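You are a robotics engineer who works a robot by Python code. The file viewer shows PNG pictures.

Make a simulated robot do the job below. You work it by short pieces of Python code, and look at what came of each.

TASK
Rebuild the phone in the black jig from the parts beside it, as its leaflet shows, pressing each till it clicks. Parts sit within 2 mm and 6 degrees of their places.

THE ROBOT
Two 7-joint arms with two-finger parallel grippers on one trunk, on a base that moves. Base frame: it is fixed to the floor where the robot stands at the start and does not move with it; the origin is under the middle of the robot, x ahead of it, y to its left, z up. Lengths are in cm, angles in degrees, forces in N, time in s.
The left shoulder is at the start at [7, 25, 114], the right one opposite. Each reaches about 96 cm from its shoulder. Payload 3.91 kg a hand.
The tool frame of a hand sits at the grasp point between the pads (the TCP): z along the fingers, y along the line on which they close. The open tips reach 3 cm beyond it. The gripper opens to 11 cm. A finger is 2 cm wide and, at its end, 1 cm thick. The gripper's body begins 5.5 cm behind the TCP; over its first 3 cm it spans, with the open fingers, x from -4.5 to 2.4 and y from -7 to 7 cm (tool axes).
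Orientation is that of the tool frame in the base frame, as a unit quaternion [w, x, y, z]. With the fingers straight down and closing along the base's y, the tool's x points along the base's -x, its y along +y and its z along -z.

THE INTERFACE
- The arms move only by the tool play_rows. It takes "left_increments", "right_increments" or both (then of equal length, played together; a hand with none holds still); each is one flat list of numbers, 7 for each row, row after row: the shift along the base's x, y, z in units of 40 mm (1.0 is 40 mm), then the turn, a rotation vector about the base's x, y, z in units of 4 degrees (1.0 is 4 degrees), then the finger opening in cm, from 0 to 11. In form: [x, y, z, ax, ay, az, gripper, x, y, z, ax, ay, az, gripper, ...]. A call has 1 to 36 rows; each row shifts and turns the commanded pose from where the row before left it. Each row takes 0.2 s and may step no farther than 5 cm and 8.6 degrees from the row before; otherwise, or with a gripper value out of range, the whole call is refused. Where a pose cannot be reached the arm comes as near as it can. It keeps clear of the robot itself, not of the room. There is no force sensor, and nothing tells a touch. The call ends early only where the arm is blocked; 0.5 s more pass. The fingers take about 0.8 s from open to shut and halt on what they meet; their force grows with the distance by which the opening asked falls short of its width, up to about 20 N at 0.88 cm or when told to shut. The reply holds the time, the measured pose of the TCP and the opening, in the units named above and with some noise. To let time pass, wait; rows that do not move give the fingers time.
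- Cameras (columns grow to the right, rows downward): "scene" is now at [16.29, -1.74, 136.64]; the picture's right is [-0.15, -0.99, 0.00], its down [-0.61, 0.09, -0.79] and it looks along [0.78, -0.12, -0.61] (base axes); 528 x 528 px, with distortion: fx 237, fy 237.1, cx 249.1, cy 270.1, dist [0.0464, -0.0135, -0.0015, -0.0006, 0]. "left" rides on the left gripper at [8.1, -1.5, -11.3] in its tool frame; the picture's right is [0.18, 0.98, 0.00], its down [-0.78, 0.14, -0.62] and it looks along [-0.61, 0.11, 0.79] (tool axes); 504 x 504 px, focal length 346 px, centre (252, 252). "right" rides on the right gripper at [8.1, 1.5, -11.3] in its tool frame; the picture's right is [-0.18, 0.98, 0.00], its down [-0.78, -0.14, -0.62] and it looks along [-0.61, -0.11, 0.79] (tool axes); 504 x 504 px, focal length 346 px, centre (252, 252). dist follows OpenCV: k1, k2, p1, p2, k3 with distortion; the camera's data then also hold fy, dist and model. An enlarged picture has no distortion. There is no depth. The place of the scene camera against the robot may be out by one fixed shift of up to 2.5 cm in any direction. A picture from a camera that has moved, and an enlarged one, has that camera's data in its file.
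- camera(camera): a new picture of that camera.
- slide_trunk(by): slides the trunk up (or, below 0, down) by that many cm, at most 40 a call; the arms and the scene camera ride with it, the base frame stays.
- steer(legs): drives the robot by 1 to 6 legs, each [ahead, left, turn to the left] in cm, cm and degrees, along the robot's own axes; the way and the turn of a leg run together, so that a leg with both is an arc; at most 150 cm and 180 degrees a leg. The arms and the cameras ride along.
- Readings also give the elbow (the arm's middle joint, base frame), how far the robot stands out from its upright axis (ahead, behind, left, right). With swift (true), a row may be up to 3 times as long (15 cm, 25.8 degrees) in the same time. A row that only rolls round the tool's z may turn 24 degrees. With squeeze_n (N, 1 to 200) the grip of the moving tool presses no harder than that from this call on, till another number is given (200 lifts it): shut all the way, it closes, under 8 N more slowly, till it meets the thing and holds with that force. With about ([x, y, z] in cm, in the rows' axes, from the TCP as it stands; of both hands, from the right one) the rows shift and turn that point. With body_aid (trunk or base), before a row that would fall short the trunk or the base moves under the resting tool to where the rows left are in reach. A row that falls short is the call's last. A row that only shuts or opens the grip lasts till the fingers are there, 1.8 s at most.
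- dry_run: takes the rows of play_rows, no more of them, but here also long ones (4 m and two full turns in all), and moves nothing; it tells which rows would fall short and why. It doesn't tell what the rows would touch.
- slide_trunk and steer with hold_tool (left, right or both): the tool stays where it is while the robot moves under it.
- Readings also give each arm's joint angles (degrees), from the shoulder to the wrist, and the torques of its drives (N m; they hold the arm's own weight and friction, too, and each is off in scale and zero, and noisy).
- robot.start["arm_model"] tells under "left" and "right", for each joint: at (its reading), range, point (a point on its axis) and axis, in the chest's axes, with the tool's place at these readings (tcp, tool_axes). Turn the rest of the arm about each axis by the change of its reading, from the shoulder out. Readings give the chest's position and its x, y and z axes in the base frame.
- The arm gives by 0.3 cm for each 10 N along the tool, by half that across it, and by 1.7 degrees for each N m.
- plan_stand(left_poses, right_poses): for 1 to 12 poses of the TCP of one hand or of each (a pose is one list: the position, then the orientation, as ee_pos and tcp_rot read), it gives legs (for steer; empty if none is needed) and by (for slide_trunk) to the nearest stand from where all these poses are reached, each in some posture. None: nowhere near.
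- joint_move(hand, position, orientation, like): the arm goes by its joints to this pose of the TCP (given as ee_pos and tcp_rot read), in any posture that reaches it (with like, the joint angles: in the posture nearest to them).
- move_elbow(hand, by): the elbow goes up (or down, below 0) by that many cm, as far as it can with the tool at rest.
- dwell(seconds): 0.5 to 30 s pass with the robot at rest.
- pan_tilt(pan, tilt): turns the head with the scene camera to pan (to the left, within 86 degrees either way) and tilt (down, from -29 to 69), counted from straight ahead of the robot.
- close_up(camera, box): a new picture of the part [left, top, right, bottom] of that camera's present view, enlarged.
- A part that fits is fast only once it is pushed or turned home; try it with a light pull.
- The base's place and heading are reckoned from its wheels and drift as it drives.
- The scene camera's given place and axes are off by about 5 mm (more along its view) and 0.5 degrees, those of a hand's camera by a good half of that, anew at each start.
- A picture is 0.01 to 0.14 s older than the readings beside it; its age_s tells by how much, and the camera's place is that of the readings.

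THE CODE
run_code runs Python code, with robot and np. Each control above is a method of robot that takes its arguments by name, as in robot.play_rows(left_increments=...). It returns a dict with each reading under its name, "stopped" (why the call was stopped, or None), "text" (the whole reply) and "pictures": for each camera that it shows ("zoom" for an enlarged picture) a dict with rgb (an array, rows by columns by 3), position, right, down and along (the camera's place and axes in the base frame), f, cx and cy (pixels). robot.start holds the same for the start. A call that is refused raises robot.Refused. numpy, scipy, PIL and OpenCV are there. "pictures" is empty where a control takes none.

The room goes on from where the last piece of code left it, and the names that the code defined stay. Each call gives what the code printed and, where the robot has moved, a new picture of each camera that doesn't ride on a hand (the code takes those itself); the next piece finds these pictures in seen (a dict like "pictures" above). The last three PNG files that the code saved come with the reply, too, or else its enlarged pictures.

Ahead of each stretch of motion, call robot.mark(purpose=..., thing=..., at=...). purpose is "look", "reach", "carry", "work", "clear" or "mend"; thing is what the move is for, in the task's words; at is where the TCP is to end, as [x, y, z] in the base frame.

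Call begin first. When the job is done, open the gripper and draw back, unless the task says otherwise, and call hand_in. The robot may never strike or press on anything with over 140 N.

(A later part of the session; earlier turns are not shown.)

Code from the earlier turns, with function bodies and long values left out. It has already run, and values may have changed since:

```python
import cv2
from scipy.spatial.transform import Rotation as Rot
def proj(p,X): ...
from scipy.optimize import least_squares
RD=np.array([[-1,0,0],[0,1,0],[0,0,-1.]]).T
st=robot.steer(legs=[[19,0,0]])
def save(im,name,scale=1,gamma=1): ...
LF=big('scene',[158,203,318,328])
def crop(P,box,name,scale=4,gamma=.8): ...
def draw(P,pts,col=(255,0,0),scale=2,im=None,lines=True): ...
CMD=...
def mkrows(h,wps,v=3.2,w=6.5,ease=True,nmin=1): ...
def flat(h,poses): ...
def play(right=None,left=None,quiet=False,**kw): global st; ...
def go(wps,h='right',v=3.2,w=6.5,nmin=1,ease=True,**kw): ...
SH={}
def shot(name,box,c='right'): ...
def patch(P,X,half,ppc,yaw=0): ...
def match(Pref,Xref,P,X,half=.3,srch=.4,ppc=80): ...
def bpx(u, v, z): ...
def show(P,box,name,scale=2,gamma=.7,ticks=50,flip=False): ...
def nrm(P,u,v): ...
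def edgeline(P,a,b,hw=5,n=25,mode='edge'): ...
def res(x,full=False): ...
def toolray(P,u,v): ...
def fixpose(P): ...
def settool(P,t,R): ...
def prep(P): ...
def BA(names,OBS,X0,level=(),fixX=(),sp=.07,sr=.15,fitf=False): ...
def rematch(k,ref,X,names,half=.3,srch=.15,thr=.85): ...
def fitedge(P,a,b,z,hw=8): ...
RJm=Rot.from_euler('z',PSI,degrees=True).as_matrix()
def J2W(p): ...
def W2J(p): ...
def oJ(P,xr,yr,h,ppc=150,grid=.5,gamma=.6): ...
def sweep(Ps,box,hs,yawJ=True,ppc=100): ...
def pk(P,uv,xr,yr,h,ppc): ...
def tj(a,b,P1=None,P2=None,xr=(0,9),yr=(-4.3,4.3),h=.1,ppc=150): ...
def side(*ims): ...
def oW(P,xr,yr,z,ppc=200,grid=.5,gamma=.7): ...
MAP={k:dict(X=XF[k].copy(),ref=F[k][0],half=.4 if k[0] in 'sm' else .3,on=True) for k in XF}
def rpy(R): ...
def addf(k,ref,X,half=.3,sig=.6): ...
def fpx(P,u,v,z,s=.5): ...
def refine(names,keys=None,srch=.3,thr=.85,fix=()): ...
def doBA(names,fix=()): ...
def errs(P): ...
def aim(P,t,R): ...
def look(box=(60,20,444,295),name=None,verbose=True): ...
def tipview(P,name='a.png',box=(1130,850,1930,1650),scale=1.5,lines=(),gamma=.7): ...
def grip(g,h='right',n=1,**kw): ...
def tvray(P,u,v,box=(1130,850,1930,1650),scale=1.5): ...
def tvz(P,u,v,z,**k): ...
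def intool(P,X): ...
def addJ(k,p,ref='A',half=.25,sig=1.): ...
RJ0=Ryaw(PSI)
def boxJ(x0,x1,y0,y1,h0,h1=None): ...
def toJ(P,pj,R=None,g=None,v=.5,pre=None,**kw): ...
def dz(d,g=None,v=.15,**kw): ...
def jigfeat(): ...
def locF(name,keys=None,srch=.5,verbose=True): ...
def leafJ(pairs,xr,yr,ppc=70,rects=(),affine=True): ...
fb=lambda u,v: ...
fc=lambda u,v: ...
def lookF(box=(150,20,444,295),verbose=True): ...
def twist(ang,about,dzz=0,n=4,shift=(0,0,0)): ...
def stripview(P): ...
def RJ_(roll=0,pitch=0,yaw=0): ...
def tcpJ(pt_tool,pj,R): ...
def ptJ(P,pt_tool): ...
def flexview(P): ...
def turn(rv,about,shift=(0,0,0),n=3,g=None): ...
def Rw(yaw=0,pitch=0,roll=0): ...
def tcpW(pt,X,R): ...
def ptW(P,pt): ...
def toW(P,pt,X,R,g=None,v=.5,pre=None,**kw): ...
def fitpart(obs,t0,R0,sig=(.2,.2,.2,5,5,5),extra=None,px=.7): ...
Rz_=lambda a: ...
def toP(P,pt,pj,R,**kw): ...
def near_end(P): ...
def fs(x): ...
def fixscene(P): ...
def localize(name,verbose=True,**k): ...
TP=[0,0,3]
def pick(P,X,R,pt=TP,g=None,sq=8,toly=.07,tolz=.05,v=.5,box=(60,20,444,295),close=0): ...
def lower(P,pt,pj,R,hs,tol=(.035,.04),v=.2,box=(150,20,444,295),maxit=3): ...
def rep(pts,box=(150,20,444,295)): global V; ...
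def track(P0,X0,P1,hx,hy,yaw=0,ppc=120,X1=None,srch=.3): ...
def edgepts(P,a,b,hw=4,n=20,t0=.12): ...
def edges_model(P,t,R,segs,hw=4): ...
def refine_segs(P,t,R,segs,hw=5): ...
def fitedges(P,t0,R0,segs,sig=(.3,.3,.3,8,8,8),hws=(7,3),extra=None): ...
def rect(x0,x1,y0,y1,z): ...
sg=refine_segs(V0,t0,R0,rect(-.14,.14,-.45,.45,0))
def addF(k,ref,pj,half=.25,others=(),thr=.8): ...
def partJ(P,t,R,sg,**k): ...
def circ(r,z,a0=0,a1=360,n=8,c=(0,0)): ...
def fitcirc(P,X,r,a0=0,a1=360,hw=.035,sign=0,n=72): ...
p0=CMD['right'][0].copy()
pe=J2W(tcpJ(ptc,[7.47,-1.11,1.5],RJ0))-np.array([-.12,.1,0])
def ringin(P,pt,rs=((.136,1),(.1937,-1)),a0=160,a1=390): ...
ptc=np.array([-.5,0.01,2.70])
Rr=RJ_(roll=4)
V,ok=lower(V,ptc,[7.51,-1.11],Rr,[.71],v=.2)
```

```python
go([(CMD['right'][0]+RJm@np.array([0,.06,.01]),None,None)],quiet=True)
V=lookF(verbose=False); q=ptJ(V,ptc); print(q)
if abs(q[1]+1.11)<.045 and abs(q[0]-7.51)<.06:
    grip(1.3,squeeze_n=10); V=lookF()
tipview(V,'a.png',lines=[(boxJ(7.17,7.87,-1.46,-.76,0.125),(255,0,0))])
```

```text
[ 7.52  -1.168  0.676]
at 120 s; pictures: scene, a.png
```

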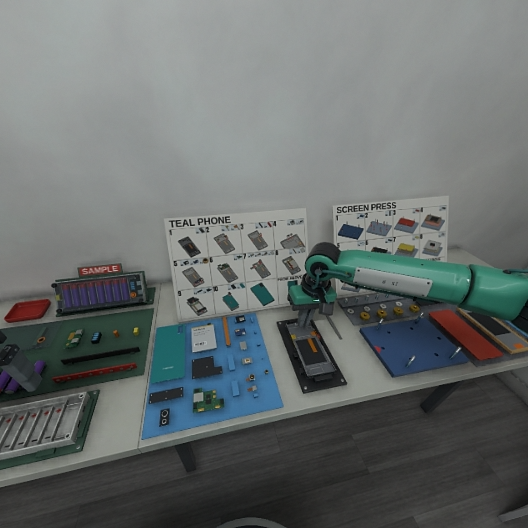

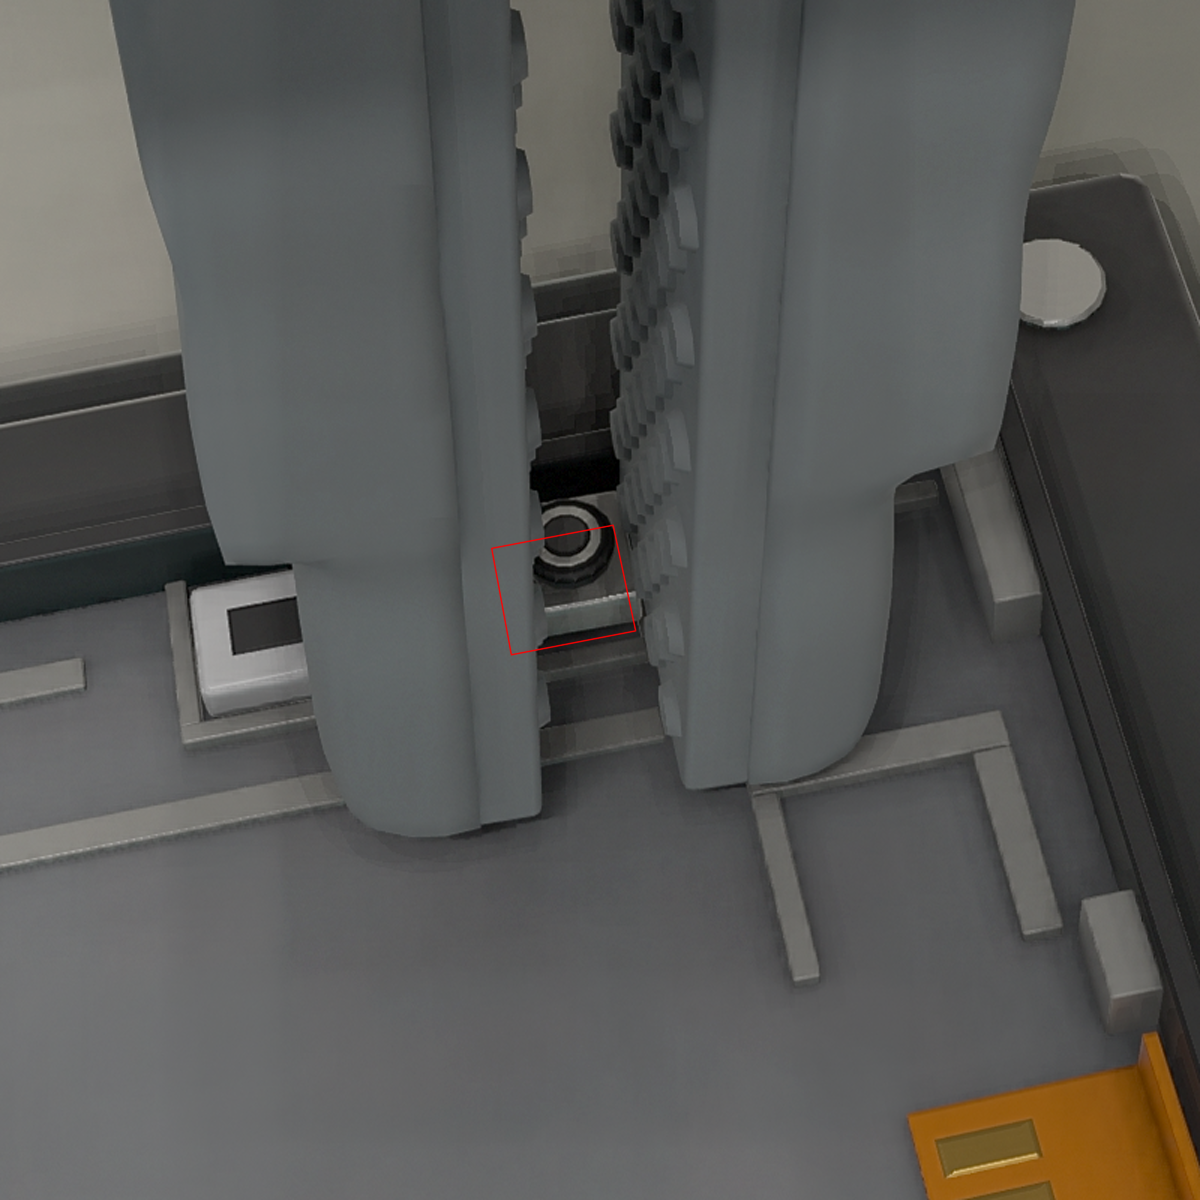

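```python
go([(CMD['right'][0]+RJm@np.array([0,.035,.07]),None,None)],quiet=True)
V=lookF(verbose=False); q=ptJ(V,ptc); print(q)
if abs(q[1]+1.11)<.04 and abs(q[0]-7.51)<.06:
    grip(1.3,squeeze_n=10); V=lookF()
tipview(V,'a.png',lines=[(boxJ(7.17,7.87,-1.46,-.76,0.125),(255,0,0))])
```

```text
[ 7.519 -1.164  0.687]
at 120 s; pictures: scene, a.png
```

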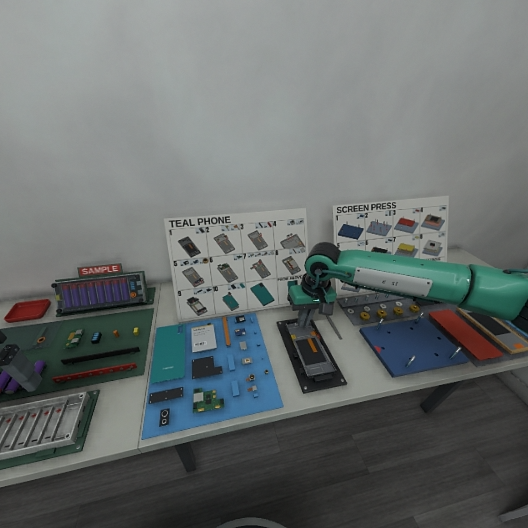

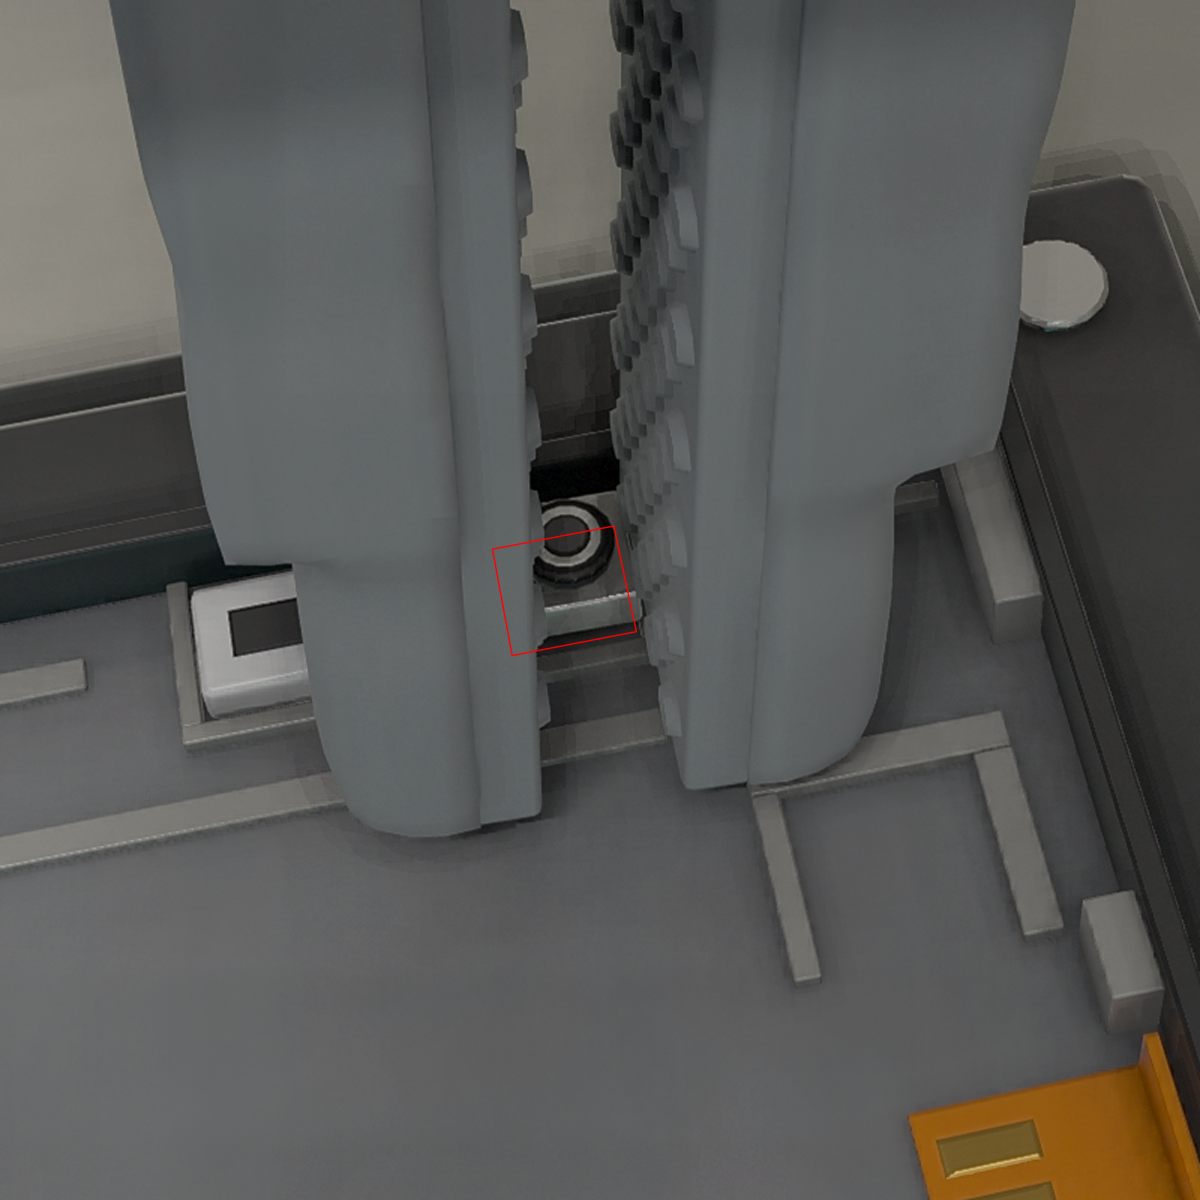

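```python
for n in list(SH)[-6:]: print(n,errs(SH[n])[0], SH[n]['prior'][0]-SH[n]['cmd'][0])
go([(CMD['right'][0]+RJm@np.array([-.06,-.02,0]),None,None)],quiet=True)
V=lookF(verbose=False); q=ptJ(V,ptc); print(q,errs(V)[0])
if abs(q[1]+1.11)<.04 and abs(q[0]-7.51)<.05 and q[2]<.76:
    grip(1.3,squeeze_n=10); V=lookF()
tipview(V,'a.png',lines=[(boxJ(7.17,7.87,-1.46,-.76,0.125),(255,0,0))])
```

```text
v84 [-0.093  0.156 -0.028] [-0.116  0.162  0.045]
v85 [-0.1    0.183 -0.033] [-0.125  0.133  0.006]
v86 [-0.13   0.166  0.025] [-0.088  0.091  0.022]
v87 [-0.127  0.133  0.004] [-0.074  0.061 -0.028]
v88 [-0.119  0.063 -0.018] [-0.126  0.062 -0.002]
v89 [-0.117  0.033 -0.077] [-0.123  0.046 -0.056]
[ 7.516 -1.131  0.69 ] [-0.063  0.085 -0.074]
right t 121.2 cmd [ 76.022 -23.394  85.237] err [-0.072  0.224 -0.057] rot [-0.02 -0.12 -0.33] w 1.31
v91 frame: n 14 res 0.7 J [ 6.988 -1.303  3.412] rpy [ 3.66 -0.07 -0.6 ] d prior [-0.01 -0.06  0.01 -0.2  -0.15 -0.21]
at 121 s; pictures: scene, a.png
```

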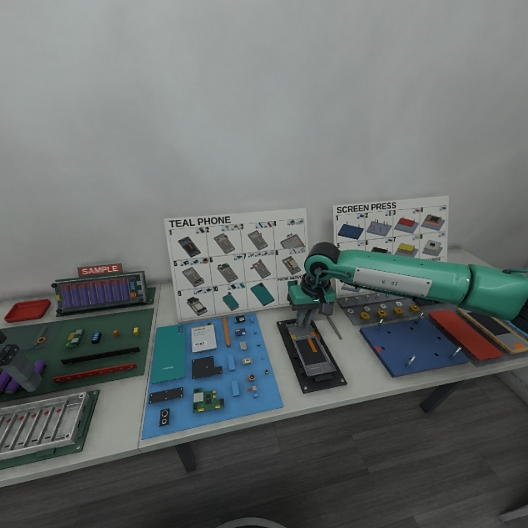

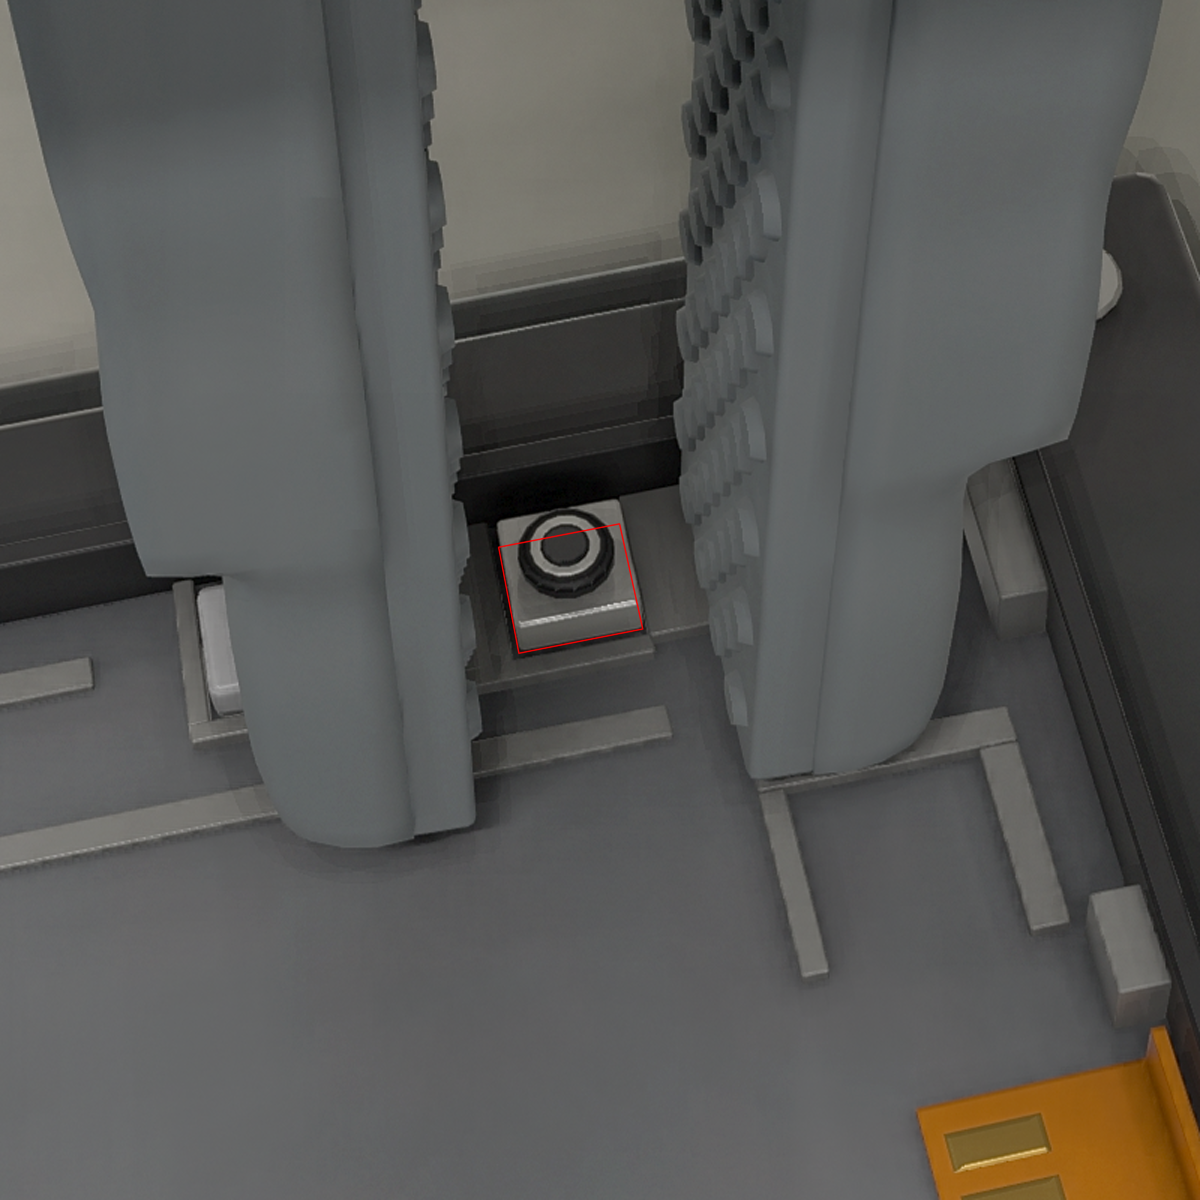

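```python
def ringJ(P,pj,rs=((.136,1),(.1937,-1))):
    for r,sgn in rs:
        b=fitcirc(P,J2W(pj),r,sign=sgn,hw=.03); c=np.array(P['position']); Xn=c+(b[0]-c)*r/b[1]; print('ring',W2J(b[0]),W2J(Xn),round(b[2],4))
ringJ(V,[7.52,-1.12,.6])
robot.mark(purpose='work',thing='front camera',at=J2W([6.92,-1.11,3.57]).round(2).tolist())
p0=CMD['right'][0].copy()
e_=np.array([-.11,.14,-.03])
go([(p0+[-.05,0,.45],None,None),(J2W([6.92,-1.11,3.98])-e_,RJ0,None)],v=.4,quiet=True)
grip(0,squeeze_n=10,quiet=True)
V=lookF(verbose=False); e0=errs(V)[0][2]; q=ptJ(V,TP); print(q,rpy(RJm.T@V['T'][1]),e0)
if abs(q[0]-6.9)<.07 and abs(q[1]+1.11)<.2:
    dz(-(q[2]-.715)-.55,v=.25,quiet=True); rep([TP,[-.6,0,3]])
tipview(V,'a.png')
```

```text
ring [ 7.507 -1.116  0.6  ] [ 7.539 -1.118  0.547] 0.0007
ring [ 7.505 -1.116  0.6  ] [ 7.521 -1.117  0.574] 0.0011
[ 6.933 -1.186  1.045] [-0.36  0.04 -0.11] 0.03454206587819897
124.6 F 13.0 [ 6.984 -1.176  0.554] [ 7.584 -1.177  0.557] [-0.37 -0.22 -0.11] [16.81, 1.33, 7.35, 1.36, -0.12, -0.19, -0.02]
at 125 s; pictures: scene, a.png
```

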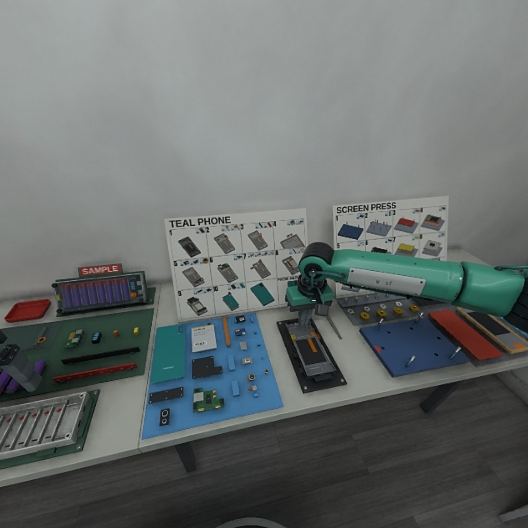

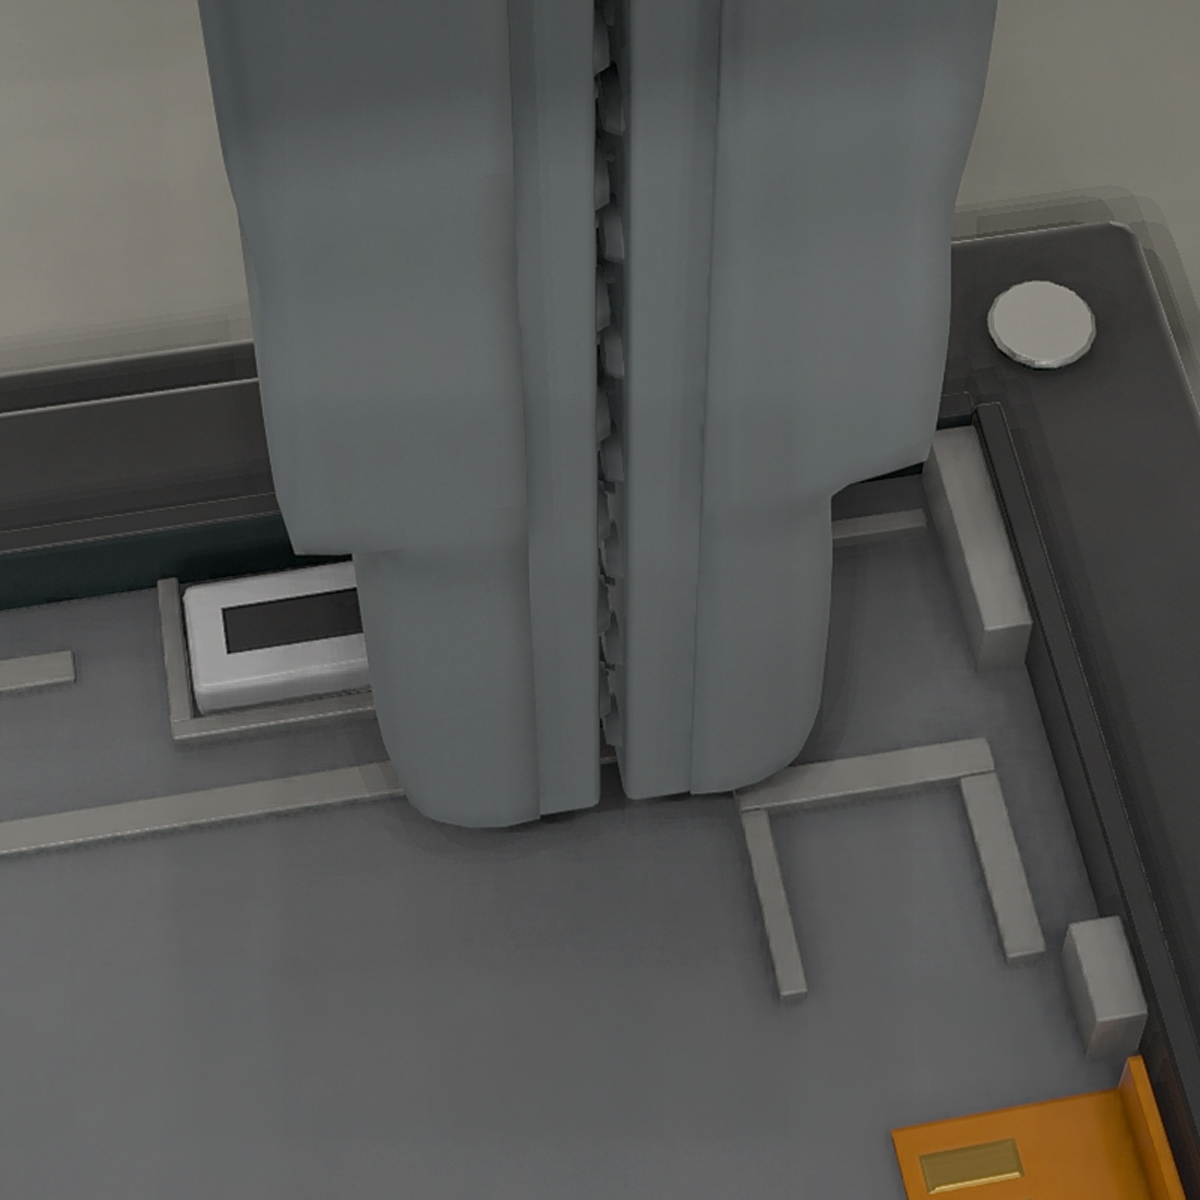

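```python
print(st['right_width'])
def cover(X):
    out=[]
    for n,P in SH.items():
        if 'T' not in P and 'position' not in P: continue
        uv=proj(P,X); H,W=P['rgb'].shape[:2]
        if 60<uv[0]<W-60 and 60<uv[1]<H-60: out.append((n,round(float(np.linalg.norm(X-np.array(P['position']))),1)))
    return sorted(out,key=lambda a:a[1])
print(cover(J2W([-7.8,-3,0]))[:12]); print(cover(J2W([-7.8,3,0]))[:12]); print(cover(np.array([81.1,-5.8,81.3]))[:12]); print(cover(np.array([76.6,-5.1,81.]))[:12])
crop(LF,(110,320,330,520),'b.png',5)
```

```text
0.0
[('A', 20.4), ('Af', 20.4), ('RJ', 42.9)]
[('A', 20.2), ('Af', 20.2), ('B', 21.5), ('RJ', 43.2)]
[('v43', 17.2), ('v44', 17.3), ('E', 18.1), ('v58', 19.8), ('v59', 20.0), ('v60', 20.0), ('v57', 20.7), ('D', 23.4), ('Df', 23.4), ('A', 33.9), ('Af', 33.9), ('RM', 54.6)]
[('v43', 15.8), ('v44', 15.9), ('E', 16.8), ('v58', 17.6), ('v59', 17.7), ('v60', 17.7), ('v57', 18.5), ('v69', 21.9), ('D', 22.1), ('Df', 22.1), ('B', 26.5), ('RM', 52.9)]
at 125 s; pictures: b.png
```

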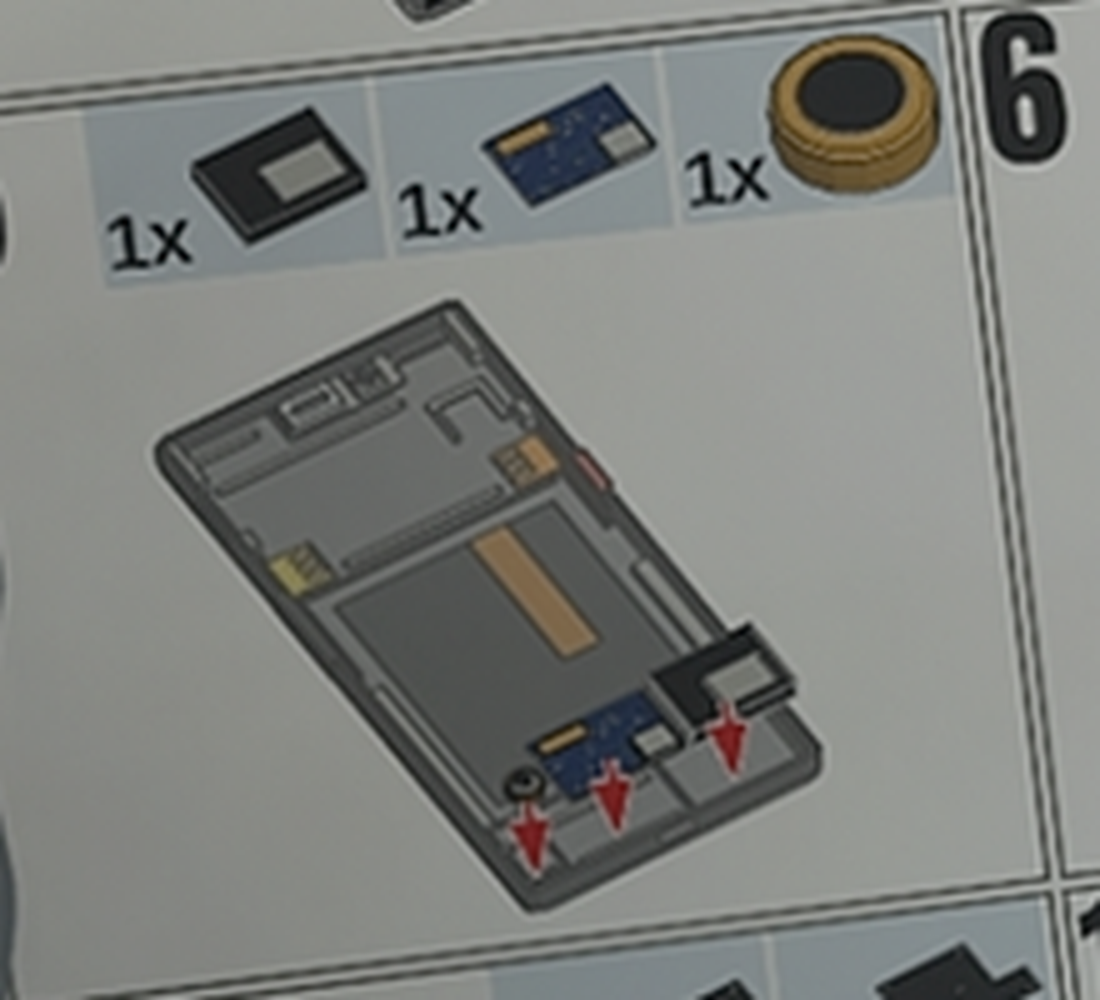

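```python
save(oJ(SH['A'],(-8.8,-4.8),(-4.4,4.4),0.11,210,.5,.5),'a.png')
save(side(oW(SH['v43'],(79.3,82.8),(-7.7,-3.9),81.32,220,.5),oW(SH['E'],(79.3,82.8),(-7.7,-3.9),81.32,220,.5)),'b.png')
save(side(oW(SH['v43'],(74.8,78.3),(-7.1,-3.1),80.975,220,.5),oW(SH['v58'],(74.8,78.3),(-7.1,-3.1),80.975,220,.5)),'c.png')
for n in('A','v43','E','v58'): print(n,SH[n]['position'])
```

```text
A [ 59.336 -21.928 101.763]
v43 [72.461 -8.211 95.976]
E [72.311 -8.262 96.958]
v58 [67.952 -8.35  95.934]
at 125 s; pictures: a.png, b.png, c.png
```

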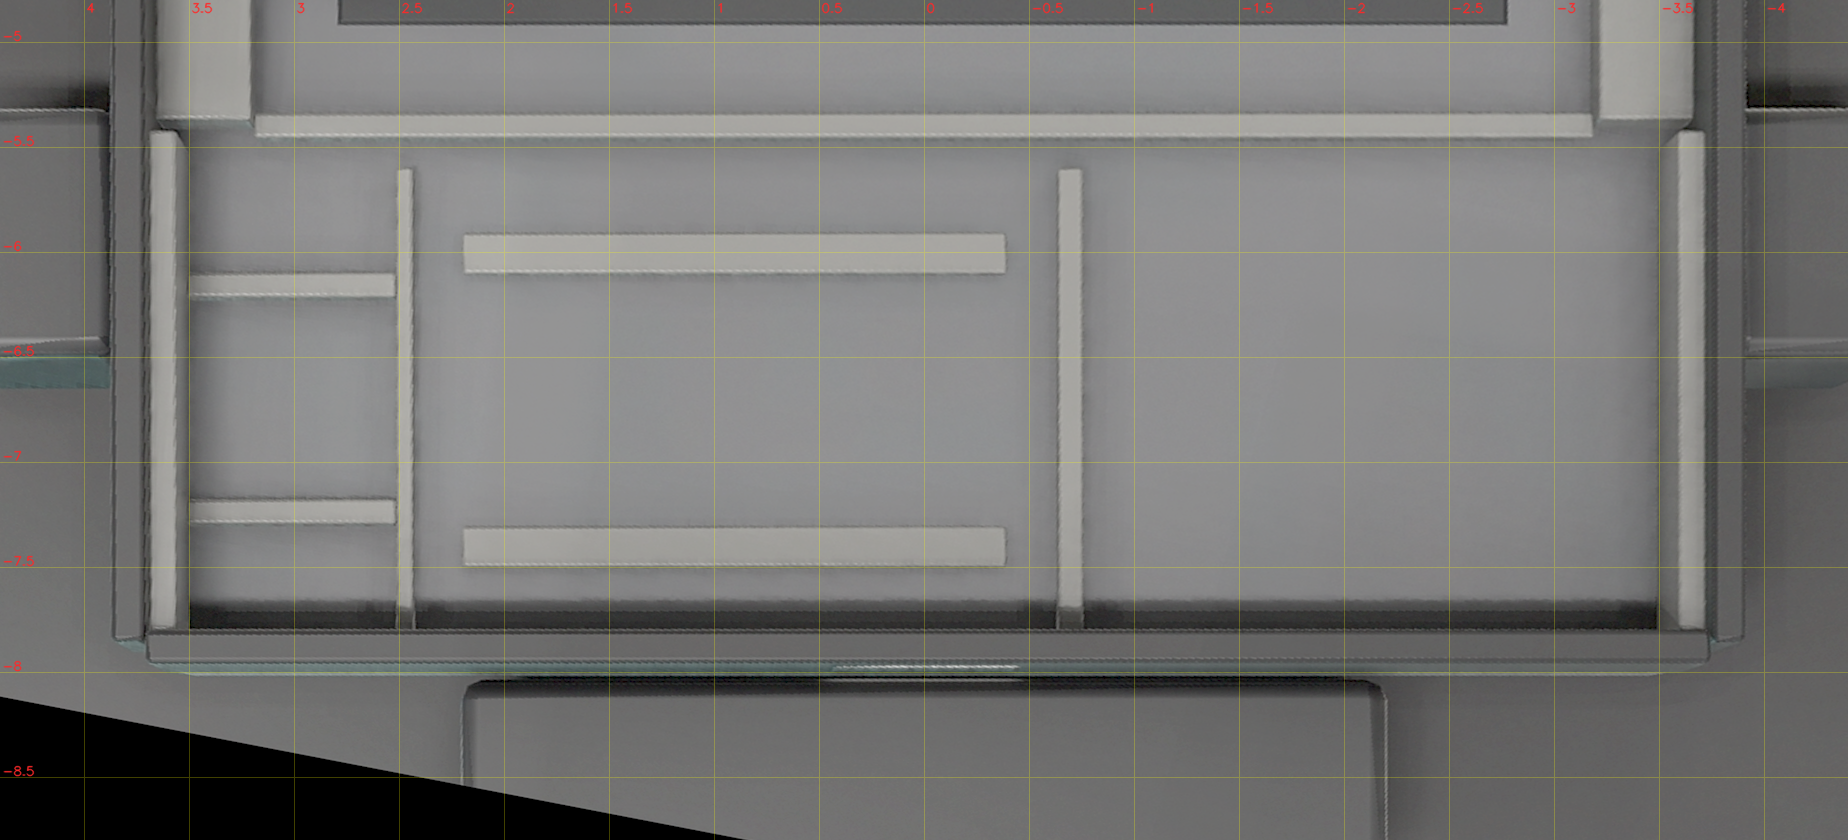

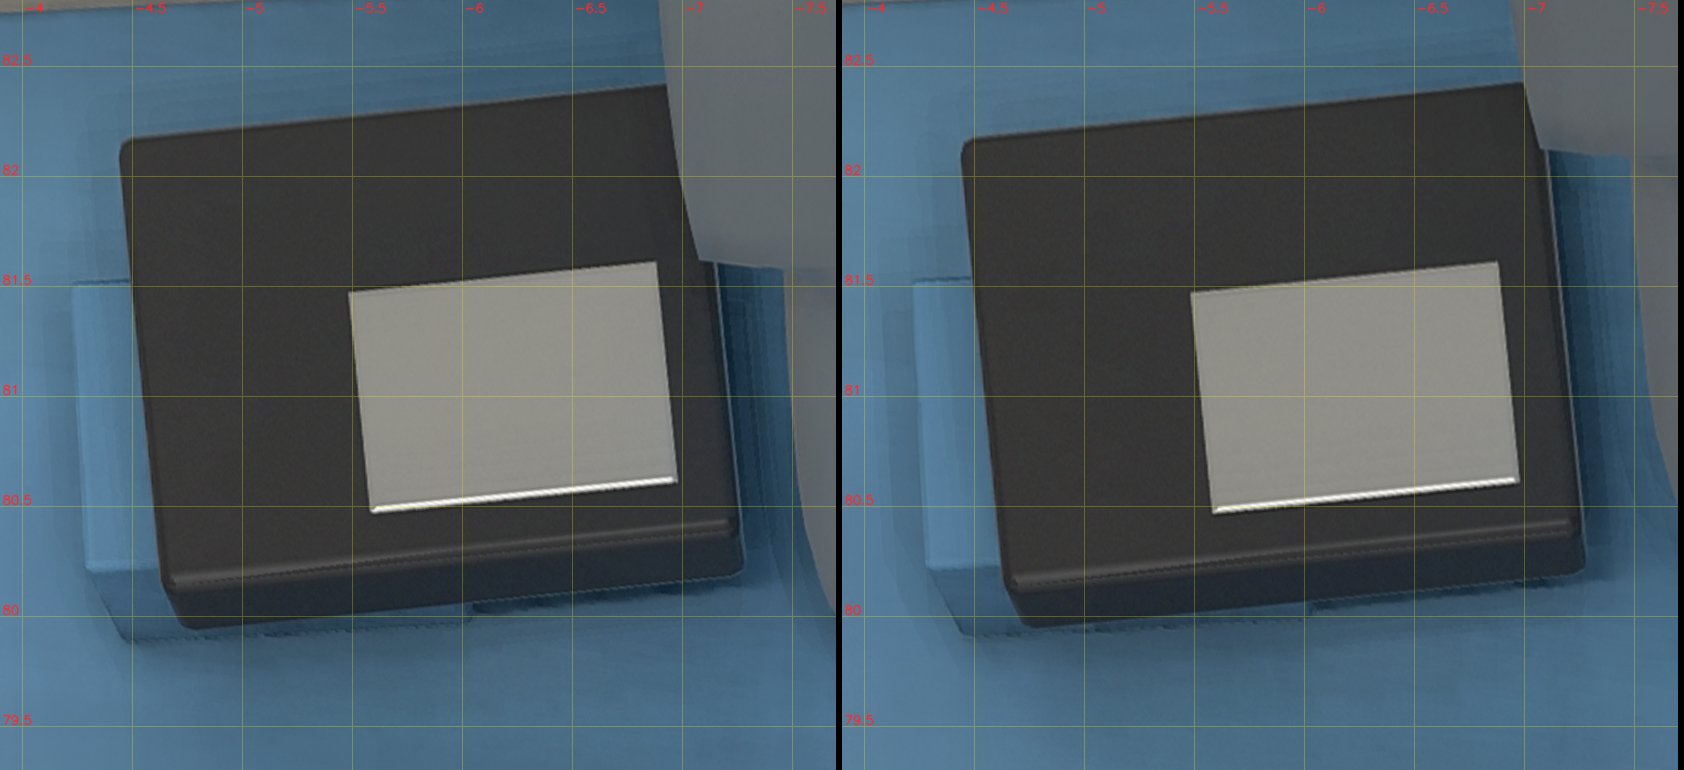

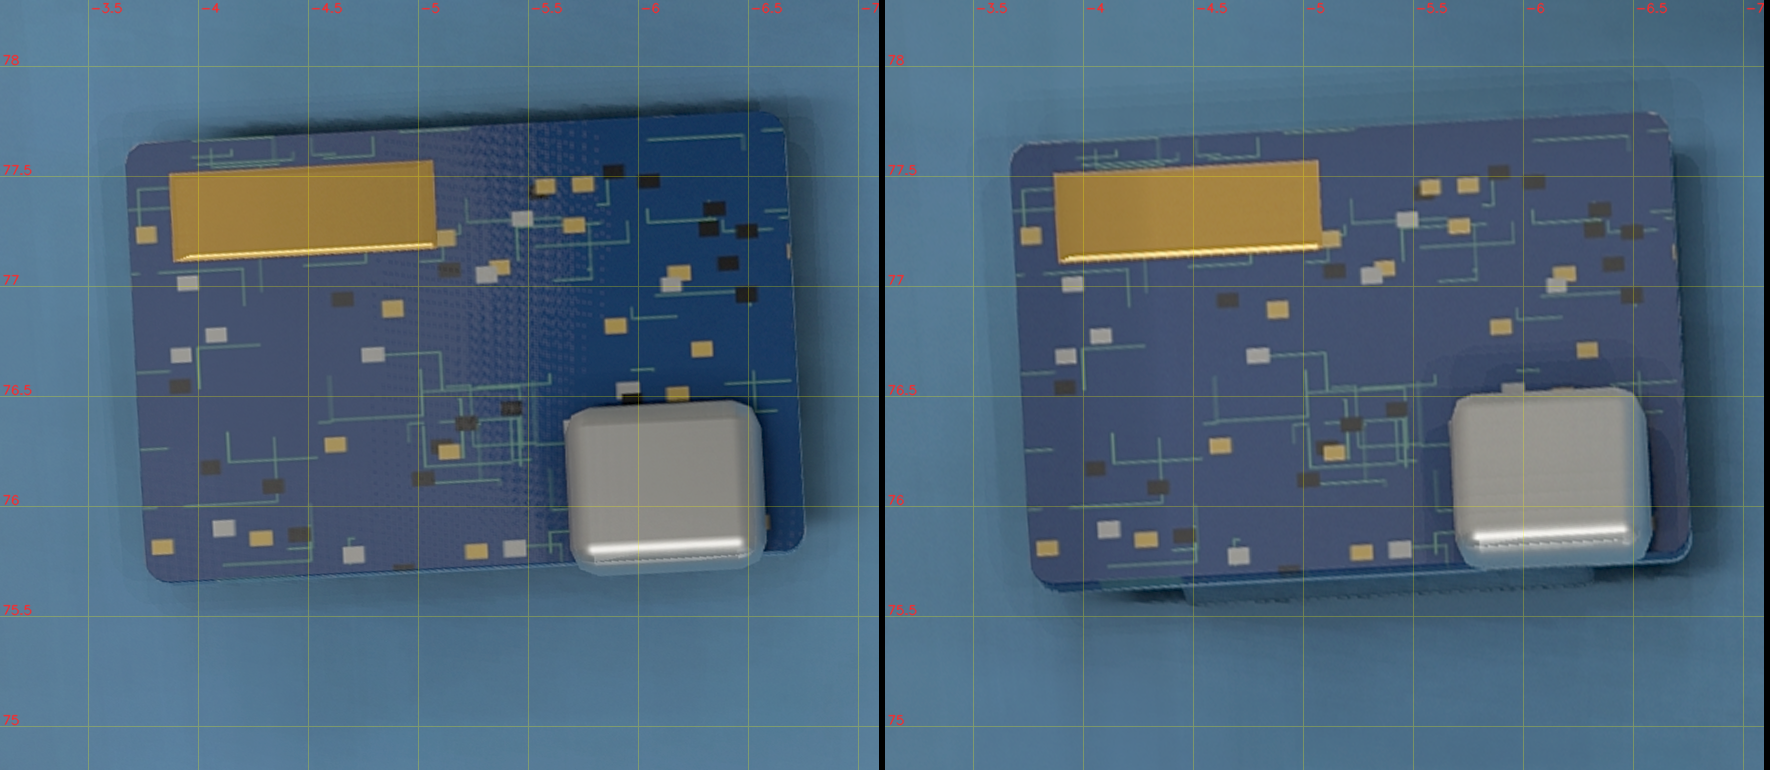

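```python
MAP['r20']['on']=MAP['r20']['on']
Rb=Rz_(2.8); tb=np.array([76.72,-5.215,80.975]); Rg=Rw(2.8)
Xg=tb+Rb@np.array([0,-.9,.175])
robot.mark(purpose='reach',thing='sub-board',at=tcpW(TP,Xg,Rg).round(2).tolist())
p0=CMD['right'][0].copy()
pe=tcpW(TP,Xg+[0,0,1.1],Rg)-np.array([-.12,.12,0])
go([(p0+[-.1,0,1.8],None,None),(p0+[-.1,2.5,2.6],None,.6),(pe+[0,-2,1.8],Rg,1.8),(pe,Rg,1.8)])
V=look((60,20,444,295)); print(ptW(V,TP))
save(side(oW(V,(75.2,78.2),(-7.3,-3.3),80.975,220,.5),tipview(V,None,scale=.85)),'a.png')
```

```text
right t 126.7 cmd [76.884 -6.234 85.25 ] err [-0.064  0.074 -0.12 ] rot [0.   0.   0.06] w 1.82
v94 n 7 res med 0.4 {} d prior [ 0.06  0.01 -0.07 -0.06  0.16  0.04] 
  T [76.852 -6.065 85.077] rpy [-0.06  0.23  2.96] | T-cmd [-0.032  0.169 -0.173] [-0.07  0.23  0.17]
[76.841 -6.069 82.077]
at 127 s; pictures: scene, a.png
```

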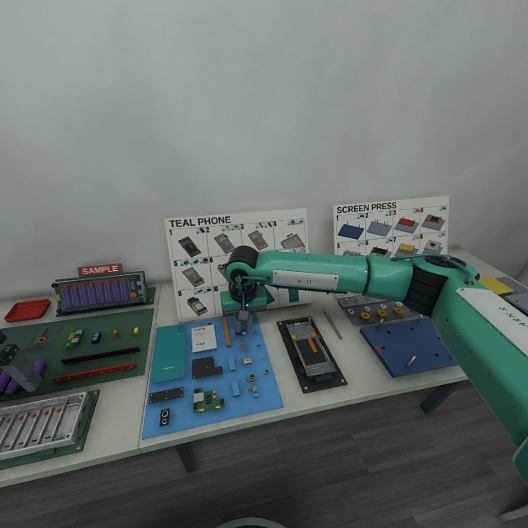

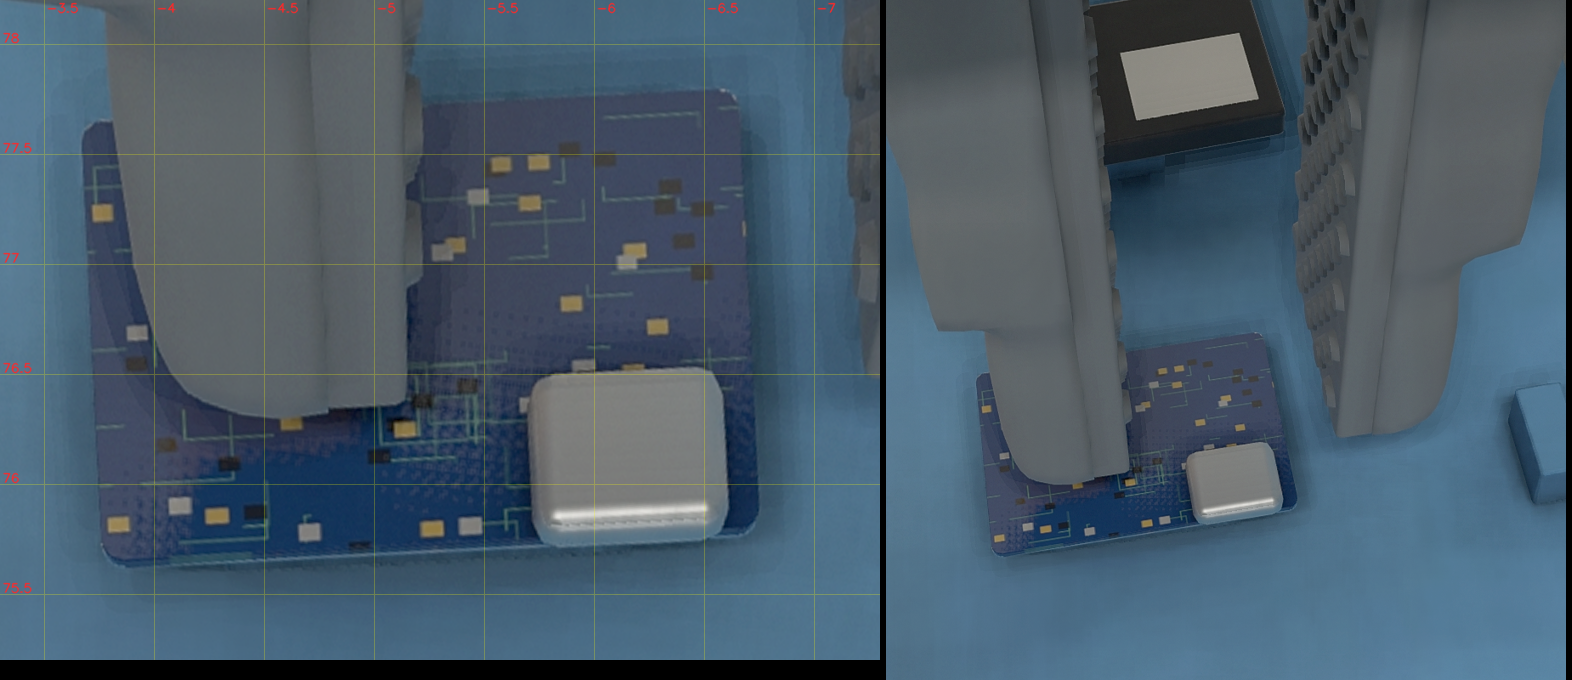

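```python
def patchfit(ref,t0,R0,pts,P,t,R,half=.16,srch=.25,sig=(.3,.3,.3,6,6,6),thr=.8,extra=None,its=2):
    """pose of a part from textured spots (part frame) seen in ref at pose t0,R0"""
    def im(P,t,R,c,m,ppc=120):
        n=int(2*m*ppc); a=(np.arange(n)-(n-1)/2)/ppc; A,B=np.meshgrid(-a,-a,indexing='ij')
        G=t+(np.array(c)+np.stack([A,B,0*A],-1))@R.T; uv=proj(P,G).astype(np.float32)-.5
        return cv2.GaussianBlur(cv2.remap(P['rgb'],uv[...,0],uv[...,1],cv2.INTER_CUBIC).astype(np.float32),(0,0),.8)
    for it in range(its):
        obs=[]; sc=[]
        for c in pts:
            h_=c[3] if len(c)>3 else half; c=np.array(c[:3],float)
            T=im(ref,t0,R0,c,h_); I=im(P,t,R,c,h_+srch); r=cv2.matchTemplate(I,T,cv2.TM_CCOEFF_NORMED); i,j=np.unravel_index(r.argmax(),r.shape); sc.append(round(float(r.max()),2))
            if r.max()<thr or min(i,j)==0 or i==r.shape[0]-1 or j==r.shape[1]-1: continue
            di=.5*(r[i-1,j]-r[i+1,j])/(r[i-1,j]-2*r[i,j]+r[i+1,j]); dj=.5*(r[i,j-1]-r[i,j+1])/(r[i,j-1]-2*r[i,j]+r[i,j+1])
            d=np.array([-(i+di-(r.shape[0]-1)/2),-(j+dj-(r.shape[1]-1)/2),0])/120; X=t+R@(c+d); o=np.array(P['position']); obs.append((c,(o,(X-o)/np.linalg.norm(X-o))))
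        if it==0: tp,Rp_=t,R
        def f(x):
            R=Rot.from_rotvec(np.radians(x[3:])).as_matrix()@Rp_; t=tp+x[:3]; r=[]
            for m,(o,d) in obs:
                w=t+R@m-o; r+=list(np.cross(w,d)/np.linalg.norm(w)*2074/.3)
            return np.r_[r,x/np.array(sig),extra(t,R) if extra else []]
        s=least_squares(f,np.zeros(6),loss='soft_l1'); s=least_squares(f,s.x,loss='cauchy',f_scale=2); t=tp+s.x[:3]; R=Rot.from_rotvec(np.radians(s.x[3:])).as_matrix()@Rp_; srch=.06
    e=np.linalg.norm(s.fun[:3*len(obs)].reshape(-1,3),axis=1)*.3; sd=np.sqrt(np.diag(np.linalg.inv(s.jac.T@s.jac)))
    print('patches',len(obs),sc,'res',e.round(1).tolist(),'d',s.x.round(3),'sd',sd.round(3)); return t,R
def inhand(P,t,R):
    tt,Rt=P['T']; pt=(t-tt)@Rt; Rr=Rt.T@R; print('in hand',pt,Rot.from_matrix(RD@Rr).as_euler('xyz',degrees=True).round(2)); return pt,Rr
sbp=[(np.array([x,y,80.975])-tb)@Rb for x,y in[(75.86,-3.92),(75.88,-4.2),(75.84,-4.58),(75.87,-5.33),(77.5,-5.95),(77.3,-6.4),(77.03,-6.16),(76.72,-6.29),(76.82,-5.95),(77.15,-3.86),(76.62,-3.92),(76.1,-4.15),(77.6,-6.35)]]
Vb=V
tb1,Rb1=patchfit(SH['v58'],tb,Rb,sbp,V,tb,Rb,half=.14)
for k in('sb1','sb2','sb3','sb5'): MAP[k]['on']=True
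Xg=tb+Rb@np.array([0,-.9,.175])
toW(V,TP,Xg,Rg,v=.4); V0=look((60,20,444,295)); print(ptW(V0,TP)-Xg)
```

```text
patches 10 [0.95, 0.96, 0.98, 0.98, 0.97, 0.97, 0.98, 0.98, 0.97, 0.69, 0.79, 0.48, 0.9] res [0.2, 0.1, 0.1, 0.0, 0.0, 0.1, 0.1, 0.0, 0.0, 4.0] d [ 0.024  0.001 -0.034 -0.101  0.038 -0.043] sd [0.013 0.001 0.026 0.358 0.326 0.129]
right t 127.7 cmd [76.796 -6.283 84.323] err [-0.076  0.153 -0.103] rot [-0.18 -0.12 -0.23] w 1.82
v95 n 5 res med 0.7 {} d prior [ 0.01 -0.01 -0.05  0.03  0.03  0.09] 
  T [76.777 -6.135 84.204] rpy [-0.08 -0.27  2.5 ] | T-cmd [-0.018  0.148 -0.118] [-0.14 -0.05 -0.13]
[ 0.028 -0.025  0.054]
at 128 s; pictures: scene, 2070_zoom.png, 2071_zoom.png, 2072_zoom.png
```

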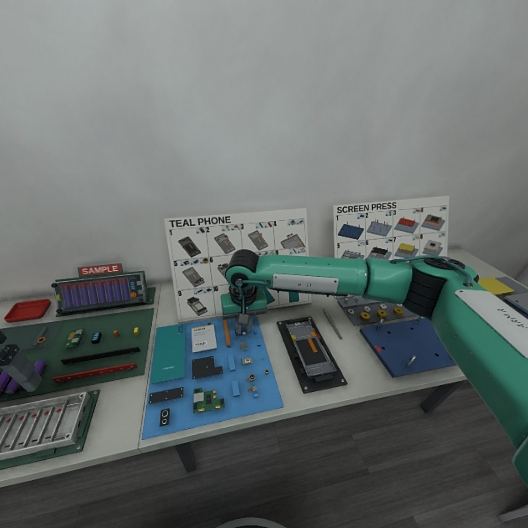

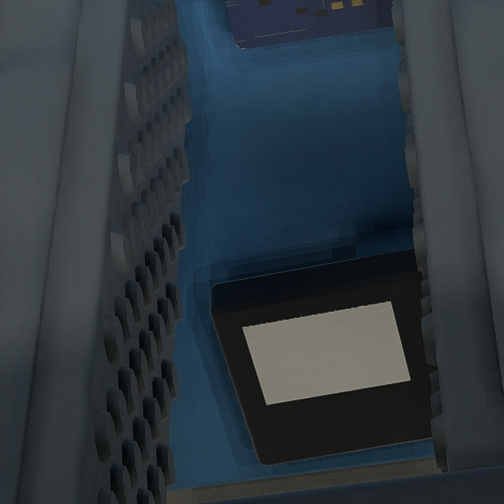

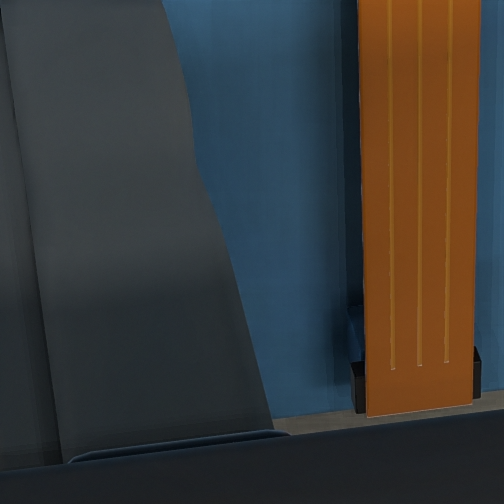

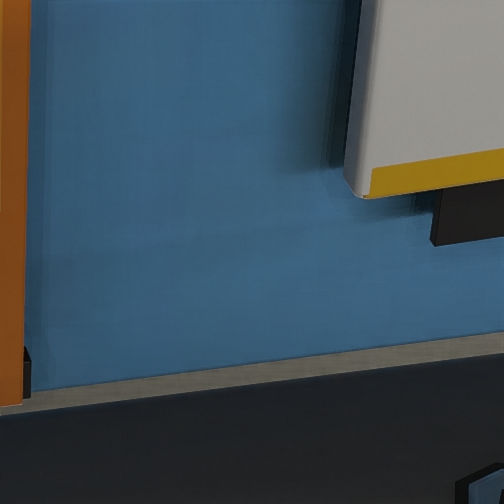

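```python
for k in('sb1','sb2','sb3','sb5'): MAP[k]['on']=False
grip(0,squeeze_n=15); V1=look((60,20,444,295))
t1,R1=patchfit(SH['v58'],tb,Rb,sbp,V1,tb,Rb,half=.14); ptb,Rrb=inhand(V1,t1,R1)
save(side(tipview(V0,None,scale=1),tipview(V1,None,scale=1)),'a.png')
```

```text
right t 128.5 cmd [76.796 -6.283 84.323] err [-0.136  0.243 -0.023] rot [-0.3  -0.01 -0.23] w 0.77
v96 n 3 res med 0.6 {} d prior [ 0.01 -0.03 -0.08  0.04  0.04  0.04] 
  T [76.714 -6.121 84.218] rpy [-0.24 -0.16  2.49] | T-cmd [-0.082  0.162 -0.105] [-0.31  0.06 -0.14]
patches 7 [0.98, 0.96, 0.88, 0.11, 0.26, 0.16, 0.98, 0.75, 0.6, 0.97, 0.97, 0.89, 0.19] res [0.3, 0.1, 0.2, 0.1, 0.1, 0.1, 0.2] d [ 0.016 -0.021  0.037  0.546  0.053 -0.503] sd [0.012 0.001 0.02  0.228 0.281 0.107]
in hand [-0.053  0.897  3.202] [ 0.79  0.19 -0.19]
at 129 s; pictures: scene, a.png
```

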